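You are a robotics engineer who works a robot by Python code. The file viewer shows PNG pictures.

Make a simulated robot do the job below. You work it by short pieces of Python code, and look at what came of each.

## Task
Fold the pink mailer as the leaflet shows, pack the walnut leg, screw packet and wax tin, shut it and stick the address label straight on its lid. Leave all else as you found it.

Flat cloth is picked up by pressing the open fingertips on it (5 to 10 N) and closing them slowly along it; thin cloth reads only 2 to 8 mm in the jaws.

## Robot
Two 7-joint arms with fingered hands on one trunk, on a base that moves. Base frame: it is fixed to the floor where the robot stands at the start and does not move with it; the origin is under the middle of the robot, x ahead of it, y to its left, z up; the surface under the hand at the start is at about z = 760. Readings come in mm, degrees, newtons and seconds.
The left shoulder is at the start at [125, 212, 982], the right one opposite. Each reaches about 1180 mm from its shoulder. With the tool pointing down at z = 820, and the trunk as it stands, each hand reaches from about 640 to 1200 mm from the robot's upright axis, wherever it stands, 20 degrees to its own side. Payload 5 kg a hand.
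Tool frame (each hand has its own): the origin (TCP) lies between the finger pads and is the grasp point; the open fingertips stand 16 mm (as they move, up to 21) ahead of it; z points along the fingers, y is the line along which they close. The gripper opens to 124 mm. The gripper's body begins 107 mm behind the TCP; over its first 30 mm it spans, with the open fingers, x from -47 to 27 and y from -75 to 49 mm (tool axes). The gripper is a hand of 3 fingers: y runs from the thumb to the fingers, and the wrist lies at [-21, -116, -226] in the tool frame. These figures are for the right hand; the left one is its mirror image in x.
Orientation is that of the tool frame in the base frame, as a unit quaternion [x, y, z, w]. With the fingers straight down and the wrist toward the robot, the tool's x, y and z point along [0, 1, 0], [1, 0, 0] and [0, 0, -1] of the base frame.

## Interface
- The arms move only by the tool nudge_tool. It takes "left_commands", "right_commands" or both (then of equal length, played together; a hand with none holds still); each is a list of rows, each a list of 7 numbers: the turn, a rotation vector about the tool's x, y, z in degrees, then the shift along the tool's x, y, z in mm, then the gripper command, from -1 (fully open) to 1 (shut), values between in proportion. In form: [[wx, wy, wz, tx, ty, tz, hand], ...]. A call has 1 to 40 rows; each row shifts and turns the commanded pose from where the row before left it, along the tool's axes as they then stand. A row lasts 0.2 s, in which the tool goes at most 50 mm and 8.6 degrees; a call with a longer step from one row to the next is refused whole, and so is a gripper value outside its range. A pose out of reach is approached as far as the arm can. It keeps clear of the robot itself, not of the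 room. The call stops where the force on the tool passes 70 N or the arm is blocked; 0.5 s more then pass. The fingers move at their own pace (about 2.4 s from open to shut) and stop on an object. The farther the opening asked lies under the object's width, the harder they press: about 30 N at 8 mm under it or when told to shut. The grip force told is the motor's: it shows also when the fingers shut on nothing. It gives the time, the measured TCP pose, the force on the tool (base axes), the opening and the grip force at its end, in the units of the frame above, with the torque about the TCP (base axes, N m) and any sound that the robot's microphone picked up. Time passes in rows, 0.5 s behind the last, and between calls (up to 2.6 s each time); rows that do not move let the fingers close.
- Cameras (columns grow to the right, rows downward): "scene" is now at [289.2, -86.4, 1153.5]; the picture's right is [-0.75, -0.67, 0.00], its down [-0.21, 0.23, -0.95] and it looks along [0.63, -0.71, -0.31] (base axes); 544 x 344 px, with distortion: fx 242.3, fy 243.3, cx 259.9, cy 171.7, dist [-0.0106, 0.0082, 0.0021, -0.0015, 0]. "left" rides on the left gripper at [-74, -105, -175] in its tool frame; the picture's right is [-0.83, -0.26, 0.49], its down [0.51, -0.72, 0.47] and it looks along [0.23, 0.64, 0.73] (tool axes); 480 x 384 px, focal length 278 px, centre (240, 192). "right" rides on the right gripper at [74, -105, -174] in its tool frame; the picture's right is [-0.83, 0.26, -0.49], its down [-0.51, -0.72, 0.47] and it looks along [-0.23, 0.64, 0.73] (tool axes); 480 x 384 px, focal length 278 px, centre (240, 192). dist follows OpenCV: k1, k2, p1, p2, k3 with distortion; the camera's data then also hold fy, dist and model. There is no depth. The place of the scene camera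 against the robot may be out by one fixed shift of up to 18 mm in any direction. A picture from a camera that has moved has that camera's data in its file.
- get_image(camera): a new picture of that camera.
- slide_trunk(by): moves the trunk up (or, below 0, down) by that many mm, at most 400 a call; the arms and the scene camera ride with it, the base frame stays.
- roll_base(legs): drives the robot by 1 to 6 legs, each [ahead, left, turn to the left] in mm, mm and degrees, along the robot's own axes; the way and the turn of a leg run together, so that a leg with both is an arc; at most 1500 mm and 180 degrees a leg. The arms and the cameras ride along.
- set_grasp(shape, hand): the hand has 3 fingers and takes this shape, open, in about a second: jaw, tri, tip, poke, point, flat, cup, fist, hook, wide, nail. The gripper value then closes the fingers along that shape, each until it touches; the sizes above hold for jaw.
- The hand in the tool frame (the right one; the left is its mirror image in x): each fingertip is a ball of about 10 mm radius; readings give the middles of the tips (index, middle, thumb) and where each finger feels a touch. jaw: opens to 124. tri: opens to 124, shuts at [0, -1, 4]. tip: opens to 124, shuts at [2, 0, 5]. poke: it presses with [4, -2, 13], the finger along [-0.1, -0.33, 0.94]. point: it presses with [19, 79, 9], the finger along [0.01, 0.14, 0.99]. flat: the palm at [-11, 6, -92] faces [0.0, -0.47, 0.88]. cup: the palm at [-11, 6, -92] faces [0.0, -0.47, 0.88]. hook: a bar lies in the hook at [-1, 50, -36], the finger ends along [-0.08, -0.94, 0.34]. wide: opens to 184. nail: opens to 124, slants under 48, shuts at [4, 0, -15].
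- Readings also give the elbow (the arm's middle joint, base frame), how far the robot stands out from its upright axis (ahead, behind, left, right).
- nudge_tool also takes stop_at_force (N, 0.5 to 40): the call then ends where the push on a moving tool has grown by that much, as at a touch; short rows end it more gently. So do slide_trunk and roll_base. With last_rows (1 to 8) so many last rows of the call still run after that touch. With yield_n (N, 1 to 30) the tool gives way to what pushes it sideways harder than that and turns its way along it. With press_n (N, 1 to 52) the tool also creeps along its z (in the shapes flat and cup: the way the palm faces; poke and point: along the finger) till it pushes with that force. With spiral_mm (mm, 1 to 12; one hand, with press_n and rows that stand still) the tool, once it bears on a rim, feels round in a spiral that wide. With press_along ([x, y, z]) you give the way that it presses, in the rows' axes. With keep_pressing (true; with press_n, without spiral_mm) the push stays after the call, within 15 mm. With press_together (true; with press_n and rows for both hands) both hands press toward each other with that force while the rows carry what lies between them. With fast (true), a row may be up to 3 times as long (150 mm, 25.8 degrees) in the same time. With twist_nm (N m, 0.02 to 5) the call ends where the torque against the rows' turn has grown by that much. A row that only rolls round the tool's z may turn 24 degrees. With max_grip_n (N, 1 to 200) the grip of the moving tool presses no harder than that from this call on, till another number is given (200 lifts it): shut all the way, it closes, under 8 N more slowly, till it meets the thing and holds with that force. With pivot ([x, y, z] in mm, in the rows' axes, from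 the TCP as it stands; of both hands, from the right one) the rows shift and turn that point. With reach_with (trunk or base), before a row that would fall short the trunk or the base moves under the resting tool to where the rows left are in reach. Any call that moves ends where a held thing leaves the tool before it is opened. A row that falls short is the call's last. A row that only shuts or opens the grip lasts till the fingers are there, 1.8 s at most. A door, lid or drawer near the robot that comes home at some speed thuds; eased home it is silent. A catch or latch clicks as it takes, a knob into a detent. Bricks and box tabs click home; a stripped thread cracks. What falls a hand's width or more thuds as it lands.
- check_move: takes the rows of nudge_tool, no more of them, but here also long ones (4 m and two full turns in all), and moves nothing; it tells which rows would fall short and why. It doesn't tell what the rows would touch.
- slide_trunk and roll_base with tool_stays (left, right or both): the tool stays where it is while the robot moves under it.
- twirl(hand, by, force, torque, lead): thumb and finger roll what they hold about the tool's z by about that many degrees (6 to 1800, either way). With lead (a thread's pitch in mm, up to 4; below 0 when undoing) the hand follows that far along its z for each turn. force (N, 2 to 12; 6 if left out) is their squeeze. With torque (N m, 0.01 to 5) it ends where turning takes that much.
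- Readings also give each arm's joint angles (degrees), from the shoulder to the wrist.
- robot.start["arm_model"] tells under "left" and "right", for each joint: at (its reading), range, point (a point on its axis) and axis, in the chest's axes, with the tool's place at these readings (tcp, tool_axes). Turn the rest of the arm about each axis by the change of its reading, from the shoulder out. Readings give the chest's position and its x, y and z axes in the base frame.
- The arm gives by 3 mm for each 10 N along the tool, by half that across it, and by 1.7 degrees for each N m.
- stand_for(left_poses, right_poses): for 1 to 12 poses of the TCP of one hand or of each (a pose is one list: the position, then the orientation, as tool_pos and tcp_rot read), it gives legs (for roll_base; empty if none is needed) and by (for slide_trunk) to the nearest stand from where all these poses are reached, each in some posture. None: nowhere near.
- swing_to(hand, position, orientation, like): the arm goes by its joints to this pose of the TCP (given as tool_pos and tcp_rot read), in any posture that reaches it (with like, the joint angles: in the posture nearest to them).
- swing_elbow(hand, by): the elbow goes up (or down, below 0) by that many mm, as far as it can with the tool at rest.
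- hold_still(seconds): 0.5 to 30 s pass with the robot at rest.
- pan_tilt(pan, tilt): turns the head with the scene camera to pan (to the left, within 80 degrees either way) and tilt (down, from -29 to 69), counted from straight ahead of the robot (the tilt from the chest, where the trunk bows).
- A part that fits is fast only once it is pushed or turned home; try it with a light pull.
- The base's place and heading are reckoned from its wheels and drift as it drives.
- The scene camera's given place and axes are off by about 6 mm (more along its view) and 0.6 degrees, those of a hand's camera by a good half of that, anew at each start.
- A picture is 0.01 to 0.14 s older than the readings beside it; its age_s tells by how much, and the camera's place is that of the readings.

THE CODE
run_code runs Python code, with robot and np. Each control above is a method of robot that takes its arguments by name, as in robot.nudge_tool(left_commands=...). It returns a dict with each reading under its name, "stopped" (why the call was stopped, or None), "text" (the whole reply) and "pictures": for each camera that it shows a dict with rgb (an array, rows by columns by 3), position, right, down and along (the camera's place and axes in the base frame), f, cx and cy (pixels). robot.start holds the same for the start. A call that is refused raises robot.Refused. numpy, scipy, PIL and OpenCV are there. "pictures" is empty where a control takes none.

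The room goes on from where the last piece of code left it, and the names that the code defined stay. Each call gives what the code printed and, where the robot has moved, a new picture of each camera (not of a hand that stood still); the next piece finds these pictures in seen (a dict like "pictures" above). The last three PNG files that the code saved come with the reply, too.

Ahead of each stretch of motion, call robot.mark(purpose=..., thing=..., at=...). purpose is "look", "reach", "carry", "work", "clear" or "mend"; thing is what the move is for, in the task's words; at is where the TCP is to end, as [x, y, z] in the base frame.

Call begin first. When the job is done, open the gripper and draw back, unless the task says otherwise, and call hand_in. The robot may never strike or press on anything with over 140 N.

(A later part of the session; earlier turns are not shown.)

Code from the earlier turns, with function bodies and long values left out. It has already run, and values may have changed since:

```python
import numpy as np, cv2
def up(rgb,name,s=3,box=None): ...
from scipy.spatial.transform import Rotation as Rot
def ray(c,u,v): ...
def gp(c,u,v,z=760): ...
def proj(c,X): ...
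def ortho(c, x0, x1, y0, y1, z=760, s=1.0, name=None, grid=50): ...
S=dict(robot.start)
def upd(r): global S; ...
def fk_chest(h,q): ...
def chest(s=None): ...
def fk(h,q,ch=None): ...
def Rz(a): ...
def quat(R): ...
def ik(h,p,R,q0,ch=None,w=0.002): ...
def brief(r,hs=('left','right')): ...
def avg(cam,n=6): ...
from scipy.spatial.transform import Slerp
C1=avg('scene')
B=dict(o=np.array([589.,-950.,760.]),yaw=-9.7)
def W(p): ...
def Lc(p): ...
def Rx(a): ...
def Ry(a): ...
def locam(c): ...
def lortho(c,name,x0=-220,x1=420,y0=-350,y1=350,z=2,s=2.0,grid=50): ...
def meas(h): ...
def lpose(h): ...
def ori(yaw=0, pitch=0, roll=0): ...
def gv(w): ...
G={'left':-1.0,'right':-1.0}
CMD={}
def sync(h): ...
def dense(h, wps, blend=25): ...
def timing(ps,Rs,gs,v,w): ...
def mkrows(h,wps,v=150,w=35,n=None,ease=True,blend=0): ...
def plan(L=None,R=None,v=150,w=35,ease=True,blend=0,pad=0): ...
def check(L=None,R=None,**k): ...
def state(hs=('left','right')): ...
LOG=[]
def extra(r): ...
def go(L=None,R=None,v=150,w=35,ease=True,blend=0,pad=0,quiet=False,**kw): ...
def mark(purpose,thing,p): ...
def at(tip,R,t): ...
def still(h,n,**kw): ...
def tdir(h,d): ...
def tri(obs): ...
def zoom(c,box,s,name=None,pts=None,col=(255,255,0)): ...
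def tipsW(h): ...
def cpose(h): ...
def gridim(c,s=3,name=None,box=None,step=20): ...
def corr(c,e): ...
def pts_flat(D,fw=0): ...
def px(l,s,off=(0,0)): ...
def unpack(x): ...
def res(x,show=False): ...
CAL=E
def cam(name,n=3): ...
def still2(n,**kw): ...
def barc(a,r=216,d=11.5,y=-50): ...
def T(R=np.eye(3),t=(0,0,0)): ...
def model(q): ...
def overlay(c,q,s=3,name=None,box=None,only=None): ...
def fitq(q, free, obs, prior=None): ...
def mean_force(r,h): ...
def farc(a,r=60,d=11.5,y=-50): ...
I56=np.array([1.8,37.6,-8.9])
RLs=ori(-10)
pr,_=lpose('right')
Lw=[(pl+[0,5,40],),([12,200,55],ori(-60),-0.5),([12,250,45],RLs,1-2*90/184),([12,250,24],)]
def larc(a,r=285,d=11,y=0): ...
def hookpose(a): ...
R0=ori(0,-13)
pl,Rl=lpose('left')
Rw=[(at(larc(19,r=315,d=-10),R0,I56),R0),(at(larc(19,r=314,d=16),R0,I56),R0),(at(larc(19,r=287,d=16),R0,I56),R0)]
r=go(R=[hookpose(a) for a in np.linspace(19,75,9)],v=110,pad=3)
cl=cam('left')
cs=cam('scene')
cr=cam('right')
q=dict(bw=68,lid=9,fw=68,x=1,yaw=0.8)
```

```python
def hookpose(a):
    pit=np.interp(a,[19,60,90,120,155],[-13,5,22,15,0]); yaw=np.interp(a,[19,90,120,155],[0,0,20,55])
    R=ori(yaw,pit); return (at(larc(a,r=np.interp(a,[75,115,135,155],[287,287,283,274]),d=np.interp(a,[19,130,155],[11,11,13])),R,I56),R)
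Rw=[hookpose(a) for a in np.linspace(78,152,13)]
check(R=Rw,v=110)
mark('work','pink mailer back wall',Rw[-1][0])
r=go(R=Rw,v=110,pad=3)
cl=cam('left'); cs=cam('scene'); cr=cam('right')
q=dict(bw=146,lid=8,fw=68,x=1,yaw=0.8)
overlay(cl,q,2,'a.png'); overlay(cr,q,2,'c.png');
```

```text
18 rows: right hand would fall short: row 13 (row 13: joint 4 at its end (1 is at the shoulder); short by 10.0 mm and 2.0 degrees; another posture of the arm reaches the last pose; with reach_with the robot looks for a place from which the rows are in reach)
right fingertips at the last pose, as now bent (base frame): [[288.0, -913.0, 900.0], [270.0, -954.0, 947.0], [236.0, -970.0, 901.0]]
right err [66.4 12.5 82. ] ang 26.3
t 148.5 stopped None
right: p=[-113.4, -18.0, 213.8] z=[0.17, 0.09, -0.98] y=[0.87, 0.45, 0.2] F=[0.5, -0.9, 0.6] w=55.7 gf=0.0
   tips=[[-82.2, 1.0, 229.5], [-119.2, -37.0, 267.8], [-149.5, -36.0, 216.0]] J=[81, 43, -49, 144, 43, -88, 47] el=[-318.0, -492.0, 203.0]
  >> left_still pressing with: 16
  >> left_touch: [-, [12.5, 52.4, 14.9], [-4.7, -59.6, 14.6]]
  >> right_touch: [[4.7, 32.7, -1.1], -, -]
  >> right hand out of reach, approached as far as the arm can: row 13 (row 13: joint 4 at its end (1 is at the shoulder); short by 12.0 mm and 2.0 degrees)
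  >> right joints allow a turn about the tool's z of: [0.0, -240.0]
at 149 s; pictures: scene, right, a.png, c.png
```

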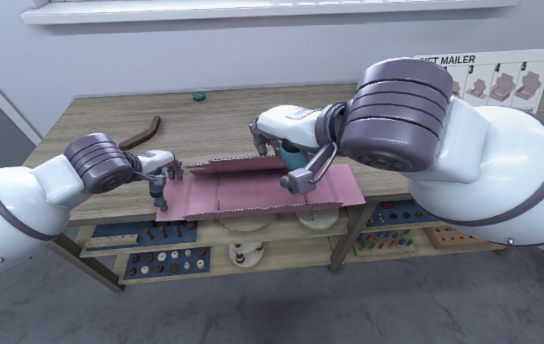

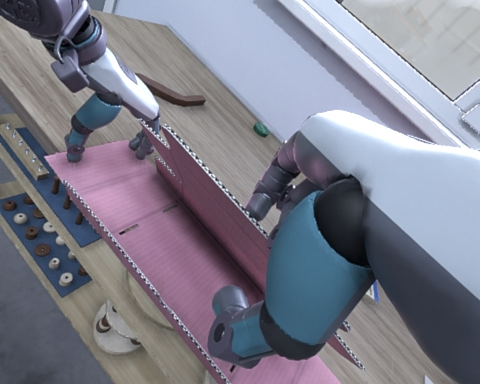

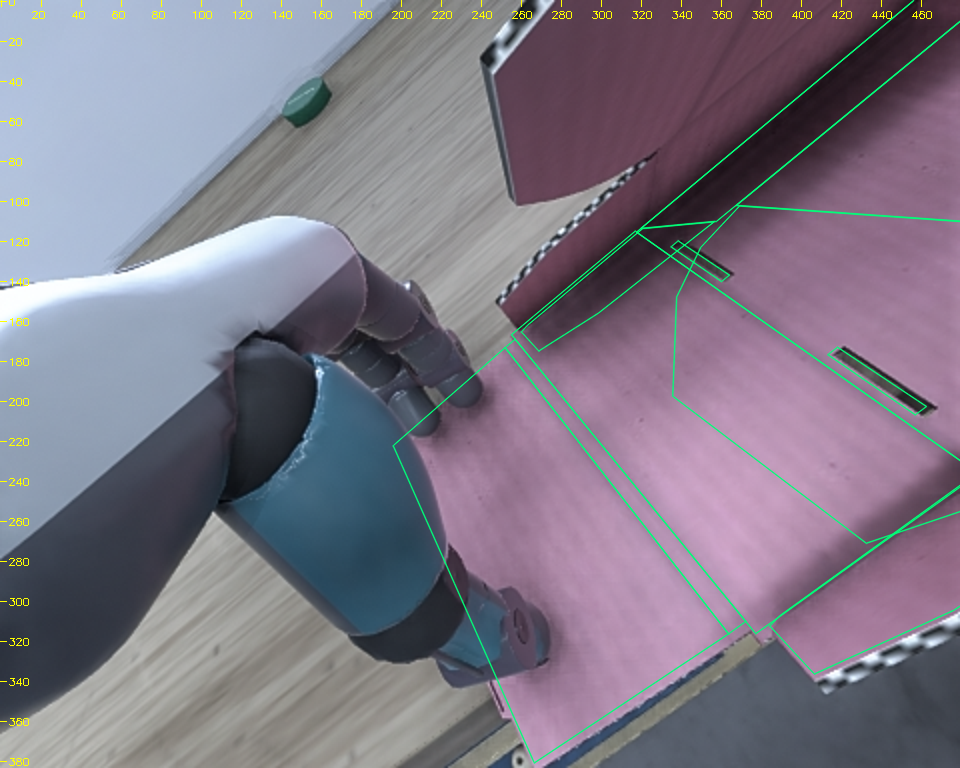

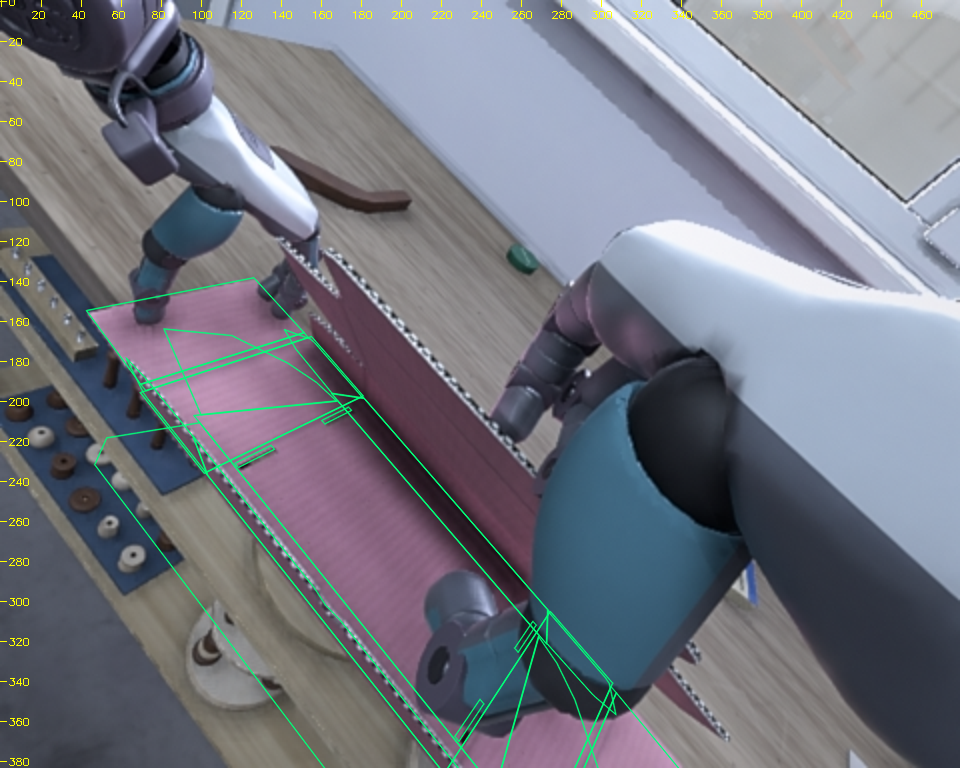

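```python
from matplotlib.path import Path as MP
def pdist(P,X):
    # distance of point X from planar polygon P
    n=np.cross(P[1]-P[0],P[2]-P[0]); n/=np.linalg.norm(n); e1=(P[1]-P[0])/np.linalg.norm(P[1]-P[0]); e2=np.cross(n,e1)
    Q=np.c_[(P-P[0])@e1,(P-P[0])@e2]; x=np.array([(X-P[0])@e1,(X-P[0])@e2]); h=(X-P[0])@n
    d=cv2.pointPolygonTest(Q.astype(np.float32),(float(x[0]),float(x[1])),True)
    return abs(h) if d>=0 else np.hypot(h,d)
BODY=dict(tp1=((-5,-55,-75),20),tp2=((-8,-52,-100),22),imcp=((8,42,-90),15),mmcp=((-17,42,-90),15),palm=((-5,10,-110),30),palm2=((-10,-40,-140),35),wb=((-15,-85,-170),40),wr=((-21,-116,-226),60),cam=((74,-105,-174),25),stalk=((35,-100,-175),12))
H56=dict(BODY,tt=((2.4,-38.3,-9.7),11),tk=((0,-60,-26),14),tm=((0,-58,-50),13),it=((1.8,37.6,-8.9),10),idip=((3,57,-20),11),ipip=((5,68,-45),13),ipr=((8,55,-70),13),mpip=((-15,45,-38),13),mdip=((-14,14,-40),11),mt=((-13,-4.5,-55),10))
def clear(H,p,R,q,mirror=False,n=3,skip=(),panels=None):
    M=model(q)[0]; out=[]
    for k,(c_,r_) in H.items():
        if k in skip: continue
        X=p+R@(np.array(c_,float)*([-1,1,1] if mirror else 1))
        d=[(pdist(Pq,X)-r_-0.8,k,m) for m,Pq in M.items() if not m.startswith('sl') and (panels is None or m.startswith(panels))]
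        out.append(min(d))
    return [(round(float(d)),k,m) for d,k,m in sorted(out)[:n]]
def hook2(a,r,yaw,pit,d=12.5,y=0):
    R=ori(yaw,pit); return (at(larc(a,r=r,d=d,y=y),R,I56),R)
seq=[(130,281,38,4),(135,281,50,-4),(141,280,62,-12),(147,277,75,-15),(152,270,88,-12)]
Rw=[hook2(*s_) for s_ in seq]
for s_,(p,R) in zip(seq,Rw): print(s_,clear(H56,p,R,dict(bw=s_[0]-6,lid=8,fw=68)))
check(R=Rw,v=90,w=30);
```

```text
Traceback (most recent call last):
  File "code56", line 2, in <module>
    from matplotlib.path import Path as MP
ModuleNotFoundError: No module named 'matplotlib'
at 149 s; pictures: none, as the robot has not moved
```

```python
def pdist(P,X):
    n=np.cross(P[1]-P[0],P[2]-P[0]); n/=np.linalg.norm(n); e1=(P[1]-P[0])/np.linalg.norm(P[1]-P[0]); e2=np.cross(n,e1)
    Q=np.c_[(P-P[0])@e1,(P-P[0])@e2]; x=np.array([(X-P[0])@e1,(X-P[0])@e2]); h=(X-P[0])@n
    d=cv2.pointPolygonTest(Q.astype(np.float32),(float(x[0]),float(x[1])),True)
    return abs(h) if d>=0 else np.hypot(h,d)
BODY=dict(tp1=((-5,-55,-75),20),tp2=((-8,-52,-100),22),imcp=((8,42,-90),15),mmcp=((-17,42,-90),15),palm=((-5,10,-110),30),palm2=((-10,-40,-140),35),wb=((-15,-85,-170),40),wr=((-21,-116,-226),60),cam=((74,-105,-174),25),stalk=((35,-100,-175),12))
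H56=dict(BODY,tt=((2.4,-38.3,-9.7),11),tk=((0,-60,-26),14),tm=((0,-58,-50),13),it=((1.8,37.6,-8.9),10),idip=((3,57,-20),11),ipip=((5,68,-45),13),ipr=((8,55,-70),13),mpip=((-15,45,-38),13),mdip=((-14,14,-40),11),mt=((-13,-4.5,-55),10))
def clear(H,p,R,q,mirror=False,n=3,skip=(),panels=None):
    M=model(q)[0]; out=[]
    for k,(c_,r_) in H.items():
        if k in skip: continue
        X=p+R@(np.array(c_,float)*([-1,1,1] if mirror else 1))
        d=[(pdist(Pq,X)-r_-0.8,k,m) for m,Pq in M.items() if not m.startswith('sl') and (panels is None or m.startswith(panels))]
        out.append(min(d))
    return [(round(float(d)),k,m) for d,k,m in sorted(out)[:n]]
def hook2(a,r,yaw,pit,d=12.5,y=0):
    R=ori(yaw,pit); return (at(larc(a,r=r,d=d,y=y),R,I56),R)
seq=[(130,281,38,4),(135,281,50,-4),(141,280,62,-12),(147,277,75,-15),(152,270,88,-12)]
Rw=[hook2(*s_) for s_ in seq]
for s_,(p,R) in zip(seq,Rw): print(s_,clear(H56,p,R,dict(bw=s_[0]-6,lid=8,fw=68)))
check(R=Rw,v=90,w=30);
```

```text
(130, 281, 38, 4) [(1, 'it', 'tk'), (15, 'mdip', 'tk'), (19, 'idip', 'tk')]
(135, 281, 50, -4) [(1, 'it', 'tk'), (15, 'idip', 'tk'), (18, 'tt', 'tk')]
(141, 280, 62, -12) [(1, 'it', 'tk'), (10, 'tt', 'tk'), (11, 'idip', 'tk')]
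(147, 277, 75, -15) [(1, 'it', 'tk'), (7, 'idip', 'tk'), (9, 'tt', 'tk')]
(152, 270, 88, -12) [(1, 'it', 'tk'), (5, 'idip', 'tk'), (13, 'tt', 'tk')]
13 rows: every row is in reach
right fingertips at the last pose, as now bent (base frame): [[292.0, -914.0, 899.0], [303.0, -946.0, 955.0], [283.0, -988.0, 917.0]]
at 149 s; pictures: scene
```

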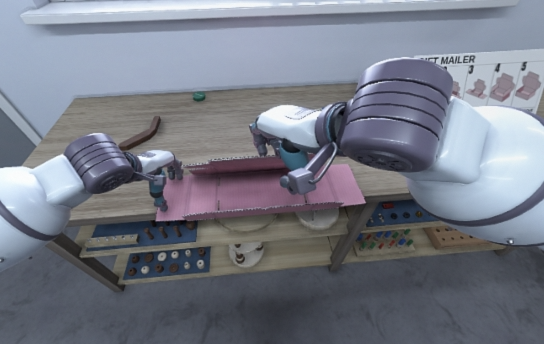

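```python
seq2=seq+[(152,200,90,-10),(152,130,90,-10),(152,66,90,-10)]
Rw=[hook2(*s_) for s_ in seq2]
r=check(R=Rw,v=90,w=30)
if 'every row' in r['text']:
    mark('work','pink mailer back wall',Rw[-1][0])
    r=go(R=Rw,v=110,w=32,pad=3,blend=0.1)
    cl=cam('left'); cr=cam('right')
    q=dict(bw=152,lid=0,fw=68,x=1,yaw=0.8)
    overlay(cl,q,2,'a.png'); overlay(cr,q,2,'c.png');
```

```text
24 rows: every row is in reach
right fingertips at the last pose, as now bent (base frame): [[472.0, -931.0, 804.0], [483.0, -965.0, 858.0], [465.0, -1006.0, 819.0]]
right err [-2.3  1.6 11.9] ang 1.4
t 154.0 stopped None
right: p=[26.1, -37.0, 52.7] z=[0.0, -0.15, -0.99] y=[-0.01, 0.99, -0.15] F=[-9.0, -2.7, 22.1] w=54.4 gf=0.1
   tips=[[22.4, -0.8, 57.0], [40.0, -31.4, 108.3], [25.8, -74.1, 68.6]] J=[87, 32, -58, 97, 81, -83, -40] el=[-254.0, -422.0, 201.0]
  >> left_mean force: [2.06, 0.69, 14.76]
  >> left_still pressing with: 16
  >> left_touch: [-, [11.1, 53.2, 16.2], [-5.4, -60.1, 15.2]]
  >> right_mean force: [-7.54, -0.25, 21.03]
  >> right_touch: [[6.6, 32.4, 2.8], -, -]
  >> right joints allow a turn about the tool's z of: [120.0, -150.0]
at 155 s; pictures: scene, right, a.png, c.png
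```

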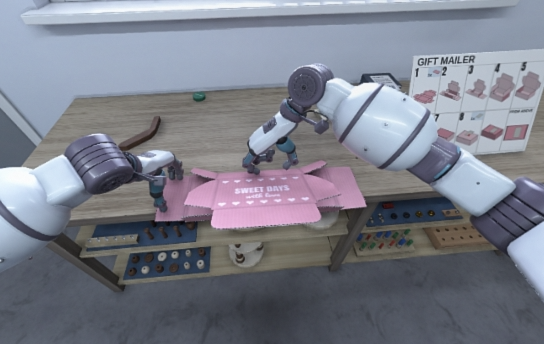

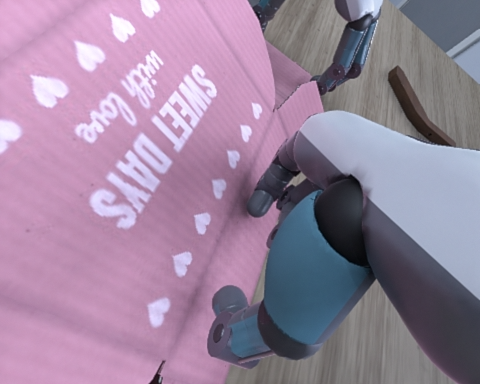

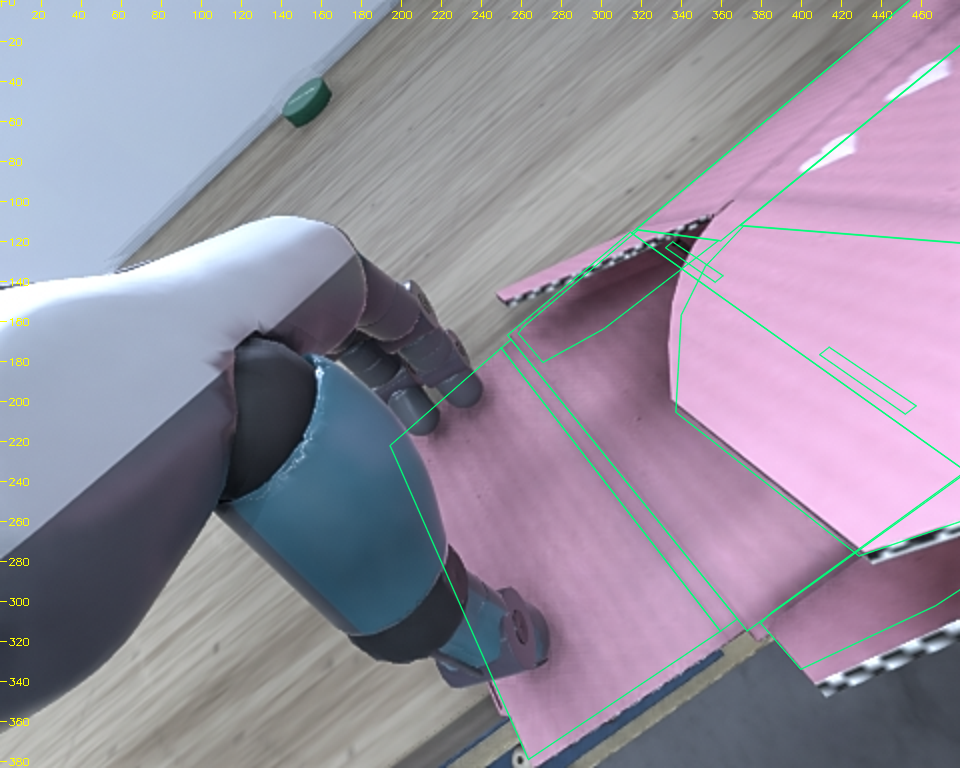

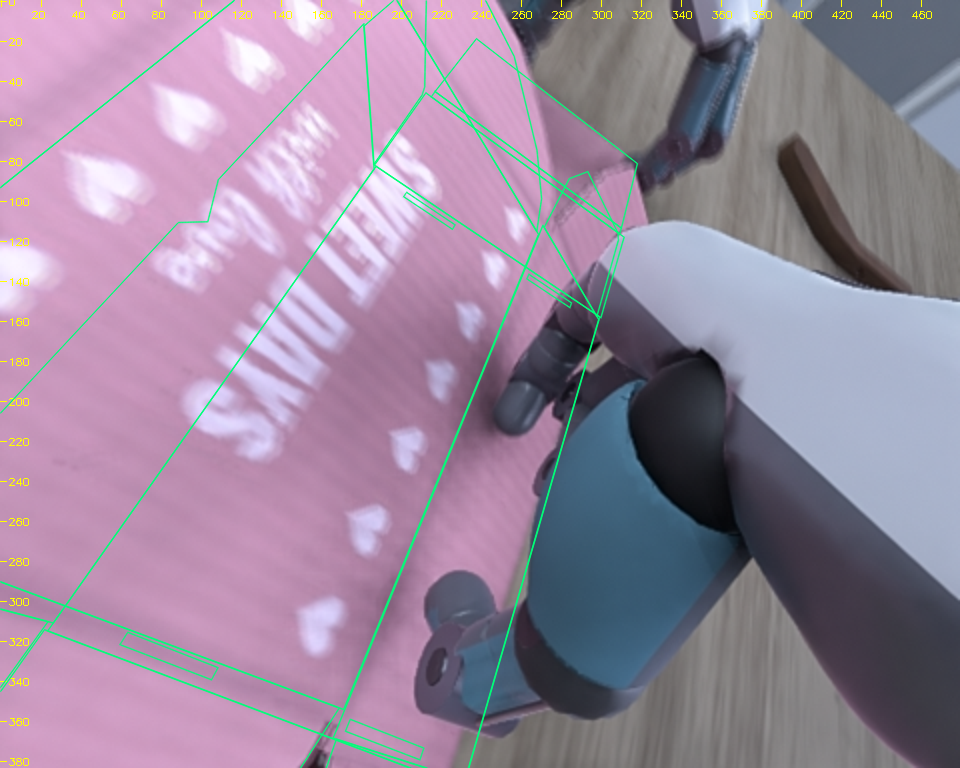

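```python
mark('clear','pink mailer back wall',hook2(130,72,90,-10)[0])
r=go(R=[hook2(138,72,90,-10),hook2(128,72,90,-10)],v=40,pad=3)
cl=cam('left'); cr=cam('right'); cs=cam('scene')
q=dict(bw=128,lid=0,fw=68,x=1,yaw=0.8)
overlay(cl,q,2,'a.png'); overlay(cr,q,2,'c.png'); overlay(cs,q,5,'b.png',(130,70,390,250));
```

```text
right err [  3.    0.5 -10.1] ang 1.4
t 156.1 stopped None
right: p=[49.3, -38.1, 53.1] z=[0.0, -0.2, -0.98] y=[0.01, 0.98, -0.2] F=[1.6, 0.3, 0.9] w=55.7 gf=0.0
   tips=[[47.6, 0.2, 53.5], [63.0, -30.4, 108.5], [48.1, -74.5, 70.6]] J=[89, 31, -59, 94, 79, -84, -40] el=[-240.0, -411.0, 207.0]
  >> left_mean force: [-0.67, 0.11, 17.21]
  >> left_still pressing with: 16
  >> left_touch: [[-13.4, 59.3, 14.5], [12.6, 50.8, 14.6], [-4.0, -61.4, 15.6]]
  >> right_mean force: [1.39, 0.22, 0.46]
  >> right_touch: [[6.0, 35.1, 3.2], -, -]
  >> right joints allow a turn about the tool's z of: [120.0, -150.0]
at 156 s; pictures: scene, right, a.png, c.png, b.png
```

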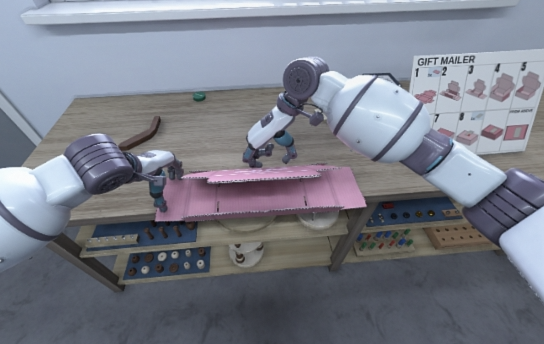

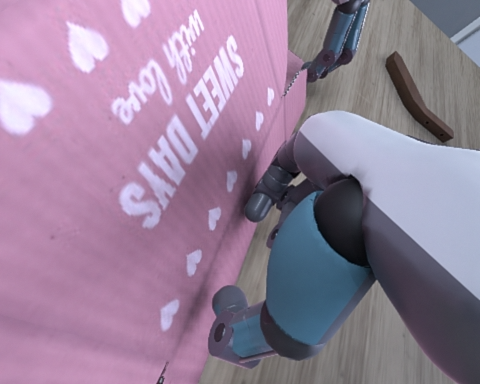

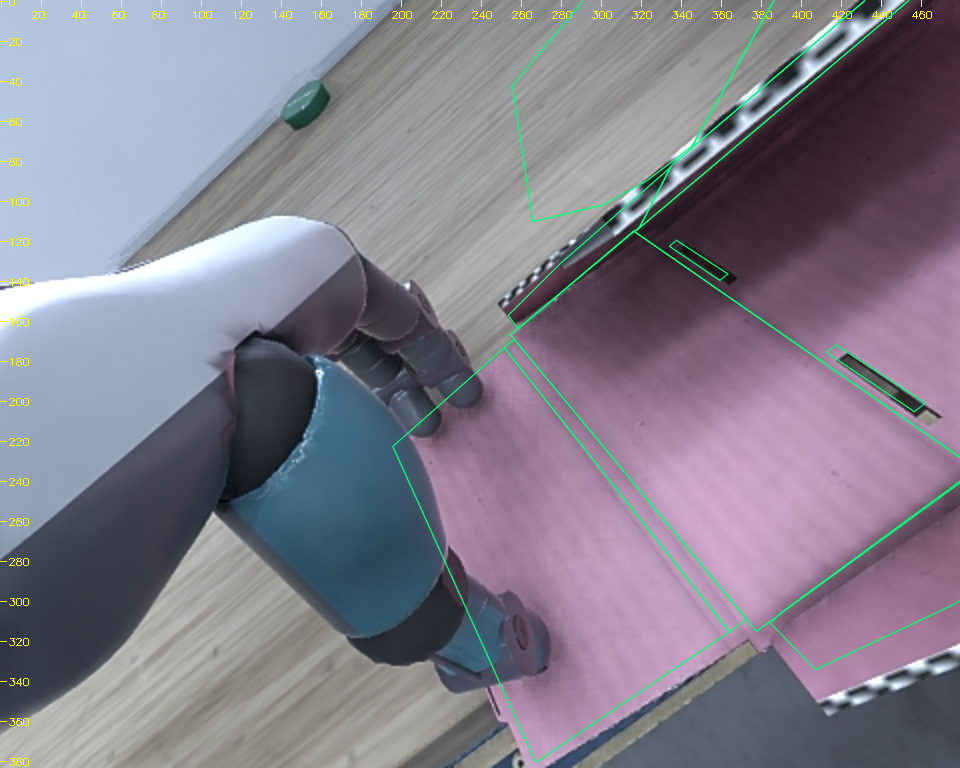

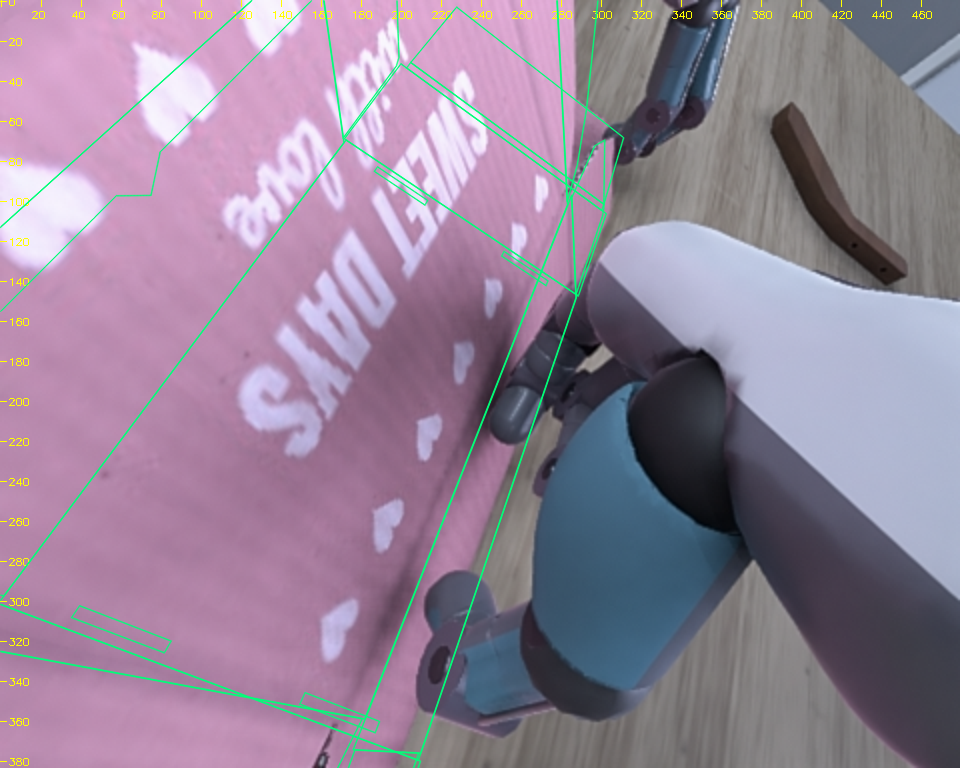

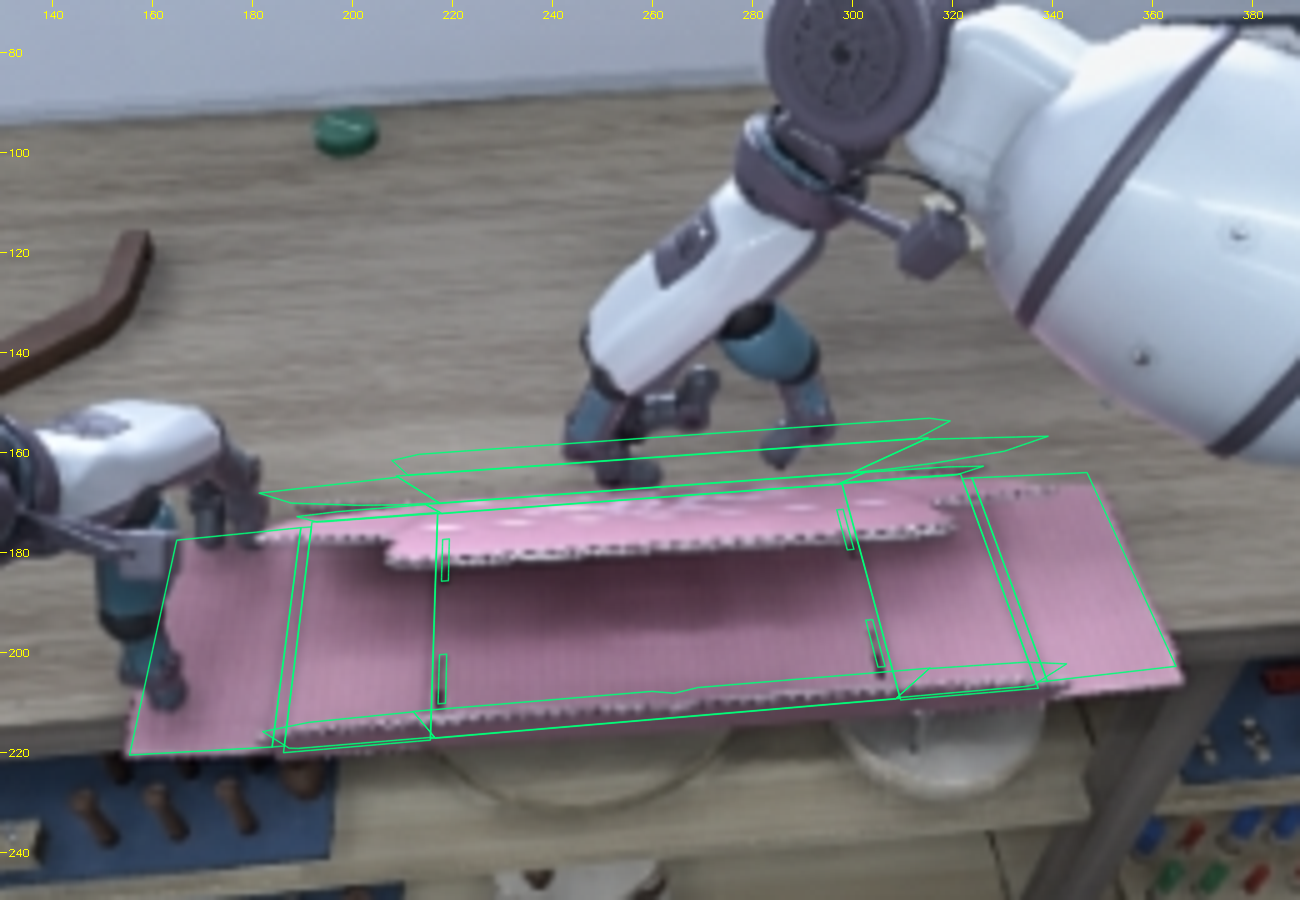

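```python
def go(L=None,R=None,v=150,w=35,ease=True,blend=0,pad=0,quiet=False,chk=True,**kw):
    pl=plan(L,R,v,w,ease,blend,pad)
    if chk and 'press_n' not in kw:
        c_=robot.check_move(**{h+'_commands':x[0] for h,x in pl.items()})
        if 'every row' not in c_['text']: raise RuntimeError('NOT MOVED: '+c_['text'])
    r=upd(robot.nudge_tool(**{h+'_commands':x[0] for h,x in pl.items()},**kw)); LOG.append(r)
    for h,x in pl.items():
        G[h]=x[2]
        err=np.linalg.norm(meas(h)[0]-x[1][0])
        if r['stopped'] or 'press_n' in kw or 'yield_n' in kw or 'out of reach' in r['text']: sync(h)
        else: CMD[h]=x[1]
        if not quiet: print(h,'err',(Lc(meas(h)[0])-Lc(x[1][0])).round(1), 'ang %.1f'%np.degrees(Rot.from_matrix(meas(h)[1].T@x[1][1]).magnitude()))
    if not quiet: print('t',r['time'],'stopped',r['stopped']); state(tuple(pl))
    extra(r)
    return r
def hook3(a,r,beta,y,d=12):
    R=Ry(beta)@ori(90,-8); return (at(larc(a,r=r,d=d,y=y),R,I56),R)
seq=[(118,66,8,-15),(103,66,22,-35),(88,66,34,-55),(72,66,42,-75),(58,66,45,-95)]
Rw=[hook3(*s_) for s_ in seq]
for s_,(p,R) in zip(seq,Rw): print(s_,clear(H56,p,R,dict(bw=max(s_[0],70),lid=0,fw=65)))
Rw+=[([165,-230,70],Ry(30)@ori(90,5)),([130,-290,90],ori(85,20))]
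for p,R in Rw[-2:]: print(clear(H56,p,R,dict(bw=70,lid=0,fw=65)))
check(R=Rw,v=110);
```

```text
(118, 66, 8, -15) [(1, 'it', 'bw'), (4, 'idip', 'bw'), (6, 'tt', 'bw')]
(103, 66, 22, -35) [(1, 'it', 'bw'), (4, 'idip', 'bw'), (6, 'tt', 'bw')]
(88, 66, 34, -55) [(1, 'it', 'bw'), (4, 'idip', 'bw'), (6, 'tt', 'ebR')]
(72, 66, 42, -75) [(1, 'it', 'bw'), (2, 'idip', 'bw'), (5, 'tt', 'ebR')]
(58, 66, 45, -95) [(15, 'it', 'bw'), (16, 'idip', 'bw'), (18, 'tt', 'ebR')]
[(47, 'idip', 'duR'), (47, 'ipip', 'duR'), (48, 'ipr', 'duR')]
[(48, 'ipip', 'duR'), (52, 'idip', 'duR'), (70, 'ipr', 'duR')]
19 rows: every row is in reach
right fingertips at the last pose, as now bent (base frame): [[549.0, -1199.0, 871.0], [554.0, -1256.0, 902.0], [537.0, -1270.0, 847.0]]
at 156 s; pictures: scene
```

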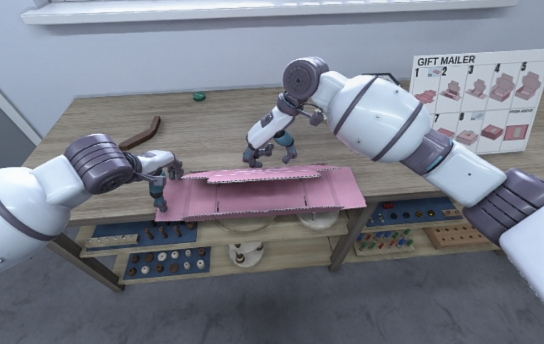

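```python
cs=cam('scene'); c0=corr(C1,CAL['scene'])
# leaflet corners from the present scene picture and the one at 16 s
gridim(seen['scene'],4,'a.png',(360,30,544,180))
print(Lc(gp(cs,402,160.5,760.3)),Lc(gp(cs,524,153.5,760.3)),Lc(gp(cs,375.5,124,760.3)))
LEAF=[W(p) for p in ([84,-455,0],[92,-880,0],[180,-878,290],[172,-453,290])]
def pathclear(h,wps,H,q,n=30,skip=(),panels=None):
    ps,Rs,gs=dense(h,wps); dt=timing(ps,Rs,gs,100,30); Tt=np.r_[0,np.cumsum(dt)]; sl=Slerp(Tt,Rs); qj=np.array(S[h+'_joint angles']); out=[]
    for t in np.linspace(0,Tt[-1],n):
        p=np.array([np.interp(t,Tt,ps[:,k]) for k in range(3)]); R=sl(min(t,Tt[-1])).as_matrix()
        lp,lR=Lc(p),Rz(-B['yaw'])@R
        c_=clear(H,lp,lR,q(np.interp(t,Tt,np.arange(len(Tt)))) if callable(q) else q,mirror=(h=='left'),n=1,skip=skip,panels=panels)[0]
        sg=np.array([-1,1,1]) if h=='left' else 1
        lf=min(pdist(np.array(LEAF),p+R@(np.array(x)*sg))-r_ for x,r_ in H.values())
        tb=min((lp+lR@(np.array(x)*sg))[2]-r_ for x,r_ in H.values())
        out.append(f"{np.interp(t,Tt,np.arange(len(Tt))):.1f}:{c_[0]}{c_[1]}/{c_[2]} L{lf:.0f} z{tb:.0f}")
    print(' | '.join(out))
Rw=[hook3(*s_) for s_ in seq]+[([160,-195,70],Ry(28)@ori(72,0)),([135,-245,80],ori(45,0))]
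pathclear('right',Rw,H56,lambda u:dict(bw=max(70,np.interp(u,range(6),[132,118,103,88,72,58])),fw=65))
```

```text
[  79.41352523 -462.17186019    0.        ] [  77.88020962 -876.0732431     0.        ] [ 270.20354148 -453.07965944    0.        ]
0.0:2it/bw L300 z44 | 0.5:2it/bw L282 z49 | 0.9:1it/bw L265 z54 | 1.2:1it/bw L254 z56 | 1.5:1it/bw L247 z57 | 1.8:1it/bw L240 z57 | 2.1:1it/bw L235 z58 | 2.4:1it/bw L231 z57 | 2.8:1it/bw L229 z57 | 3.1:1it/bw L227 z56 | 3.6:1it/bw L226 z52 | 4.1:1it/bw L226 z49 | 4.7:9it/bw L224 z44 | 5.1:17it/bw L215 z42 | 5.2:22it/bw L197 z45 | 5.4:28tt/ebR L178 z48 | 5.5:34it/duR L160 z51 | 5.7:40it/duR L142 z55 | 5.8:45it/duR L125 z58 | 5.9:45palm/duR L108 z62 | 6.1:41palm/duR L93 z64 | 6.2:34palm/duR L79 z65 | 6.3:29palm/duR L69 z67 | 6.4:25palm/duR L61 z68 | 6.5:22palm/duR L58 z70 | 6.6:21palm/duR L59 z72 | 6.7:21imcp/duR L63 z73 | 6.8:19imcp/duR L71 z75 | 6.9:18imcp/duR L81 z77 | 7.0:19imcp/duR L92 z79
at 156 s; pictures: a.png
```

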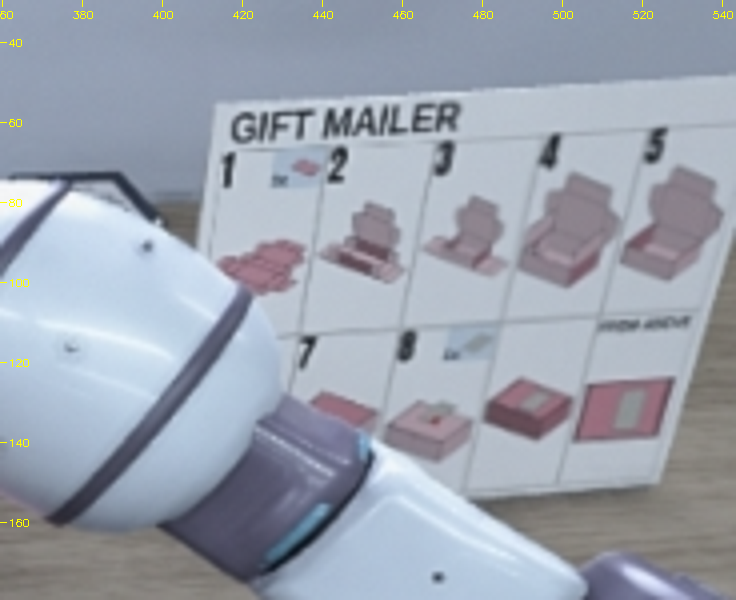

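```python
lc=locam(cs); d_=ray(lc,413.5,55); tl_=lc['position']+d_*(-461-lc['position'][1])/d_[1]; print(tl_)
LEAF=[W(p) for p in ([79,-461,0],[78,-877,0],[tl_[0],-877,tl_[2]],tl_)]
Rw[-1]=([138,-262,80],ori(45,0))
mark('clear','pink mailer back wall',Rw[-1][0])
go(R=Rw,v=110,w=36,blend=0.12)
r=upd(robot.set_grasp(shape='point',hand='right')); G['right']=-1.0; print(S['right_fingertips'],S['right_gripper_width']); extra(r)
cl=cam('left'); cr=cam('right'); cs=cam('scene')
q=dict(bw=75,lid=3,fw=64,x=0,yaw=0)
overlay(cl,q,2,'a.png'); overlay(cr,q,2,'c.png'); overlay(cs,q,4,'b.png',(130,20,390,250));
```

```text
[ 244.61762279 -461.          261.1449398 ]
Traceback (most recent call last):
  File "code62", line 6, in <module>
    go(R=Rw,v=110,w=36,blend=0.12)
    ~~^^^^^^^^^^^^^^^^^^^^^^^^^^^^
  File "code60", line 6, in go
    if 'every row' not in c_['text']: raise RuntimeError('NOT MOVED: '+c_['text'])
                                      ^^^^^^^^^^^^^^^^^^^^^^^^^^^^^^^^^^^^^^^^^^^^
RuntimeError: NOT MOVED: right hand would fall short: row 8 (row 8: joint 6 at its end (1 is at the shoulder); short by 6.0 mm and 1.0 degrees; another posture of the arm reaches the last pose; with reach_with the robot looks for a place from which the rows are in reach)
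right fingertips at the last pose, as now bent (base frame): [[583.0, -1179.0, 849.0], [561.0, -1217.0, 897.0], [525.0, -1228.0, 851.0]]
at 156 s; pictures: scene
```

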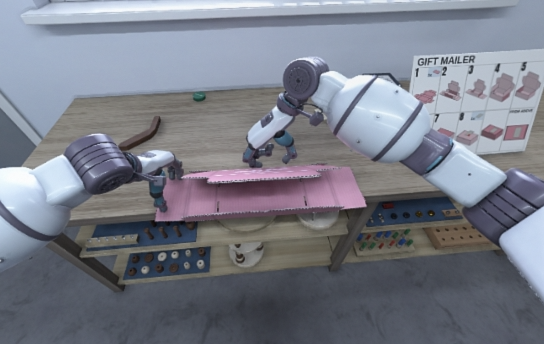

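```python
seq=[(118,66,6,-18),(103,66,17,-42),(88,66,26,-66),(72,66,31,-90),(58,68,32,-112)]
Rw=[hook3(*s_) for s_ in seq]+[([160,-215,70],Ry(20)@ori(70,0)),([138,-262,80],ori(45,0))]
pathclear('right',Rw,H56,lambda u:dict(bw=max(70,np.interp(u,range(6),[132,118,103,88,72,58])),fw=65),n=16,skip=('it','idip'))
mark('clear','pink mailer back wall',Rw[-1][0])
go(R=Rw,v=110,w=36,blend=0.12)
r=upd(robot.set_grasp(shape='point',hand='right')); G['right']=-1.0; print(S['right_fingertips'],S['right_gripper_width']); extra(r)
cl=cam('left'); cr=cam('right'); cs=cam('scene')
q=dict(bw=75,lid=3,fw=64,x=0,yaw=0)
overlay(cl,q,2,'a.png'); overlay(cr,q,2,'c.png'); overlay(cs,q,4,'b.png',(130,20,390,250));
```

```text
0.0:10tt/bw L331 z44 | 1.0:6tt/bw L291 z54 | 1.6:6tt/bw L264 z57 | 2.3:5tt/bw L239 z58 | 3.0:5tt/ebR L214 z57 | 3.7:4ipip/lid L195 z52 | 4.5:8ipip/lid L178 z46 | 5.1:21ipip/lid L155 z45 | 5.4:27palm/duR L126 z51 | 5.7:28palm/duR L100 z57 | 5.9:33palm/duR L80 z63 | 6.2:32palm/duR L76 z66 | 6.4:31palm/duR L85 z69 | 6.6:29imcp/duR L100 z72 | 6.8:30imcp/duR L119 z75 | 7.0:35imcp/duR L140 z79
right err [-0.8 -2.8 -0.2] ang 0.2
t 159.8 stopped None
right: p=[137.2, -264.8, 79.8] z=[0.0, 0.0, -1.0] y=[0.71, 0.71, 0.0] F=[0.2, -0.2, -0.3] w=55.7 gf=0.0
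   tips=[[162.5, -236.3, 87.9], [144.7, -276.7, 135.6], [108.9, -291.8, 89.9]] J=[85, 49, -50, 90, 78, -65, -20] el=[-333.0, -530.0, 243.0]
  >> left_still pressing with: 16
  >> left_touch: [[-14.4, 58.9, 15.1], [11.7, 50.7, 16.0], [-3.8, -62.0, 14.7]]
  >> right joints allow a turn about the tool's z of: [180.0, -150.0]
[[19.6, 80.0, -1.1], [-14.1, -9.6, -63.2], [24.6, 40.1, -33.2]] 0.2
  >> left_still pressing with: 16
  >> left_touch: [-, [11.1, 51.4, 15.5], [-3.6, -62.2, 15.0]]
at 161 s; pictures: scene, right, a.png, c.png, b.png
```

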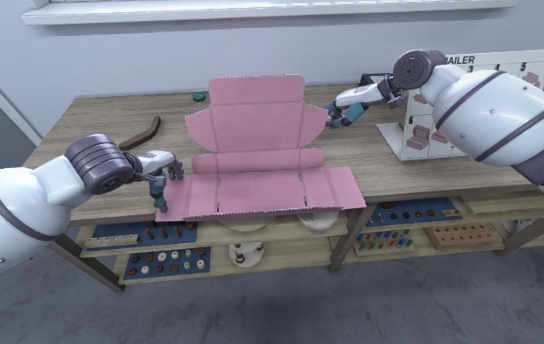

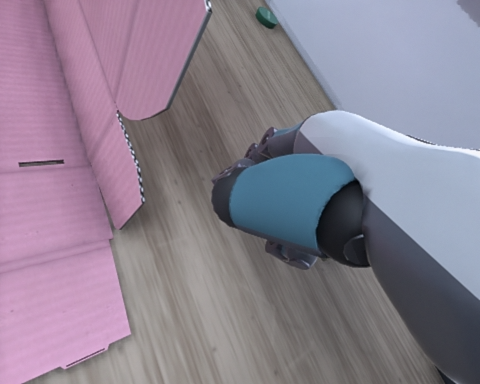

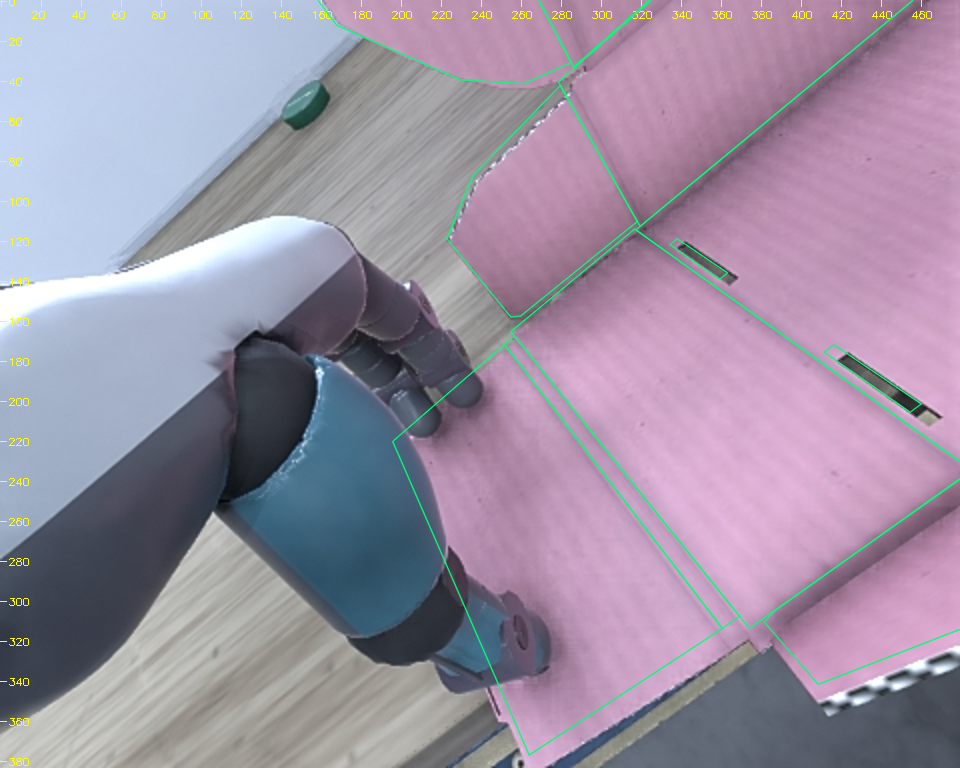

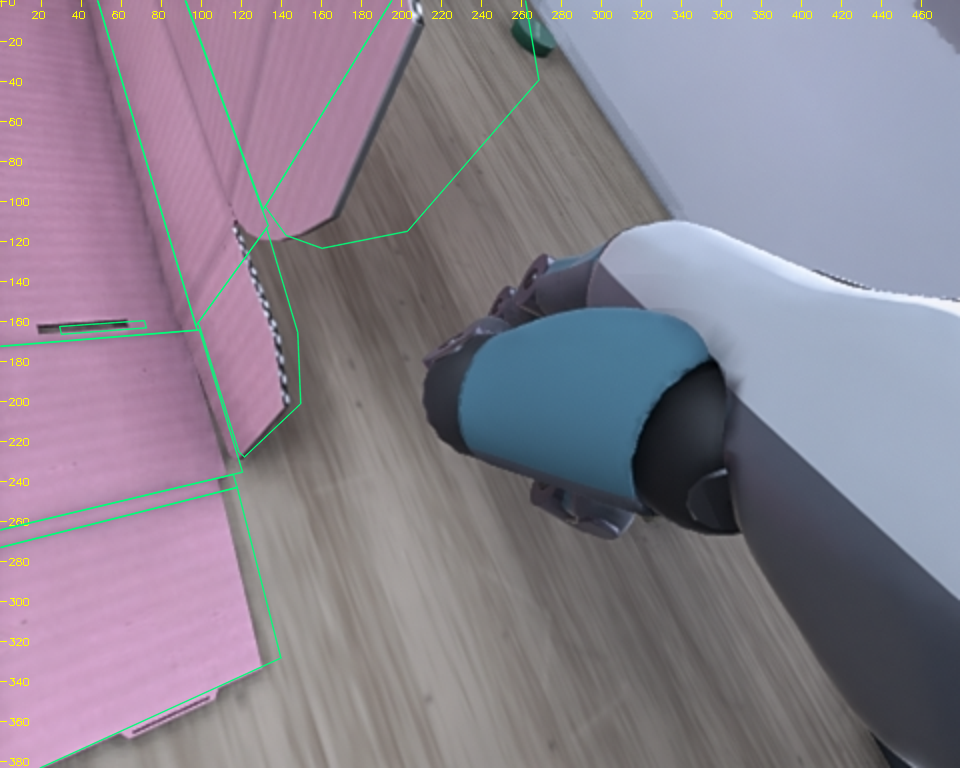

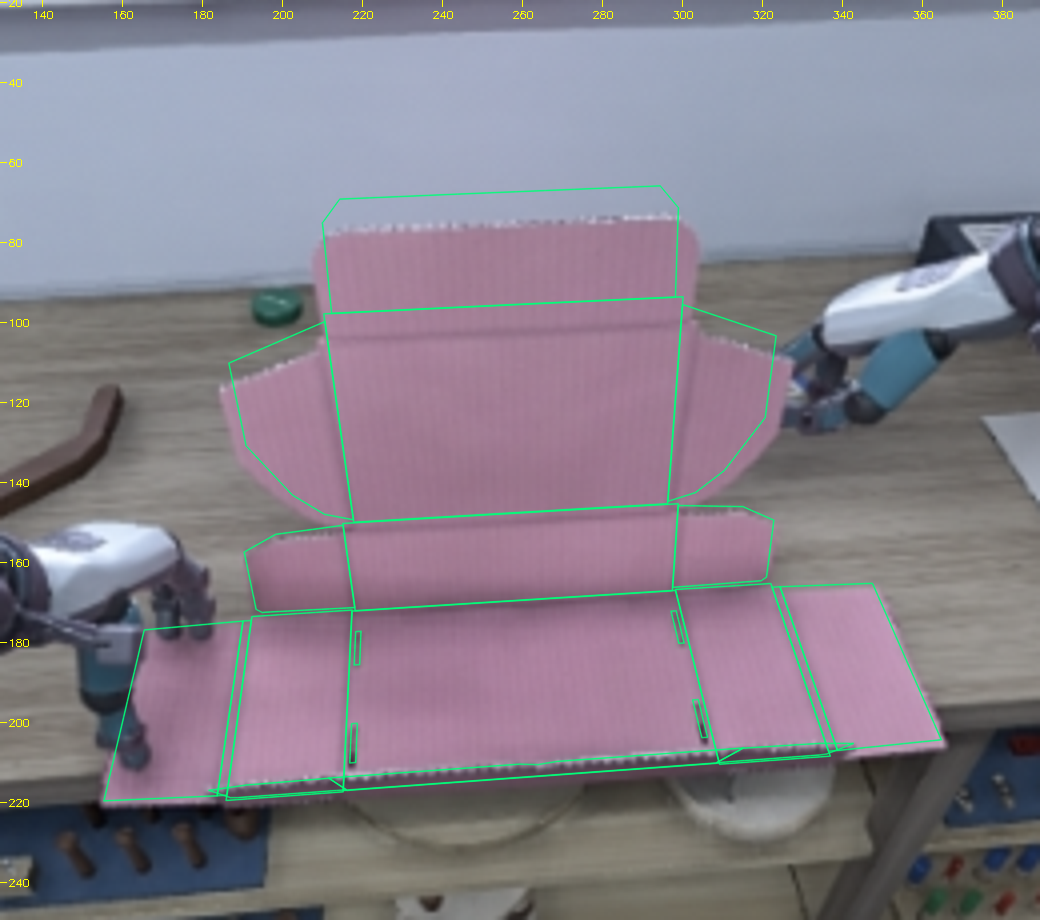

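```python
ob_s=px({('duL',4):(222,389),('duR',4):(794,360),('lid',2):(318,338),('lid',3):(694,322),('siL',3):(101,803),('siR',3):(946,748),('siR',2):(872,592)},4,(130,20))
ob_r=px({('ebR',3):(289,405),('ebR',2):(241,457),('ebR',5):(234,222),('duR',3):(336,217),('siR',2):(261,666),('soR',2):(221,478)},2)
ob_l=px({('ebL',3):(449,240),('ebL',2):(513,323),('efL',3):(819,702),('soL',3):(765,650),('soL',2):(511,334)},2)
q=fitq(q,['x','y','yaw','bw','lid','fw','ebR','ebL'],[(cs,ob_s),(cr,ob_r),(cl,ob_l)])
overlay(cl,q,2,'a.png'); overlay(cr,q,2,'c.png'); overlay(cs,q,4,'b.png',(130,20,390,250));
```

```text
res [-0.6 -0.3 -1.   0.1 -0.1  0.8  0.2  0.5 -0.4  1.2 -0.7  0.6  0.7 -0.2
 -0.2 -0.7 -0.  -0.5 -0.1  0.8  0.2  2.2 -1.6 -0.1  0.7 -1.5  0.6  2.1
 -0.4 -1.3  0.7 -0.6 -2.9 -0.2  1.8  2.3]
{'bw': 79.1, 'lid': 9.0, 'fw': 67.8, 'x': -7.1, 'yaw': -0.3, 'y': 1.1, 'ebR': -6.3, 'ebL': -3.4}
at 161 s; pictures: a.png, c.png, b.png
```

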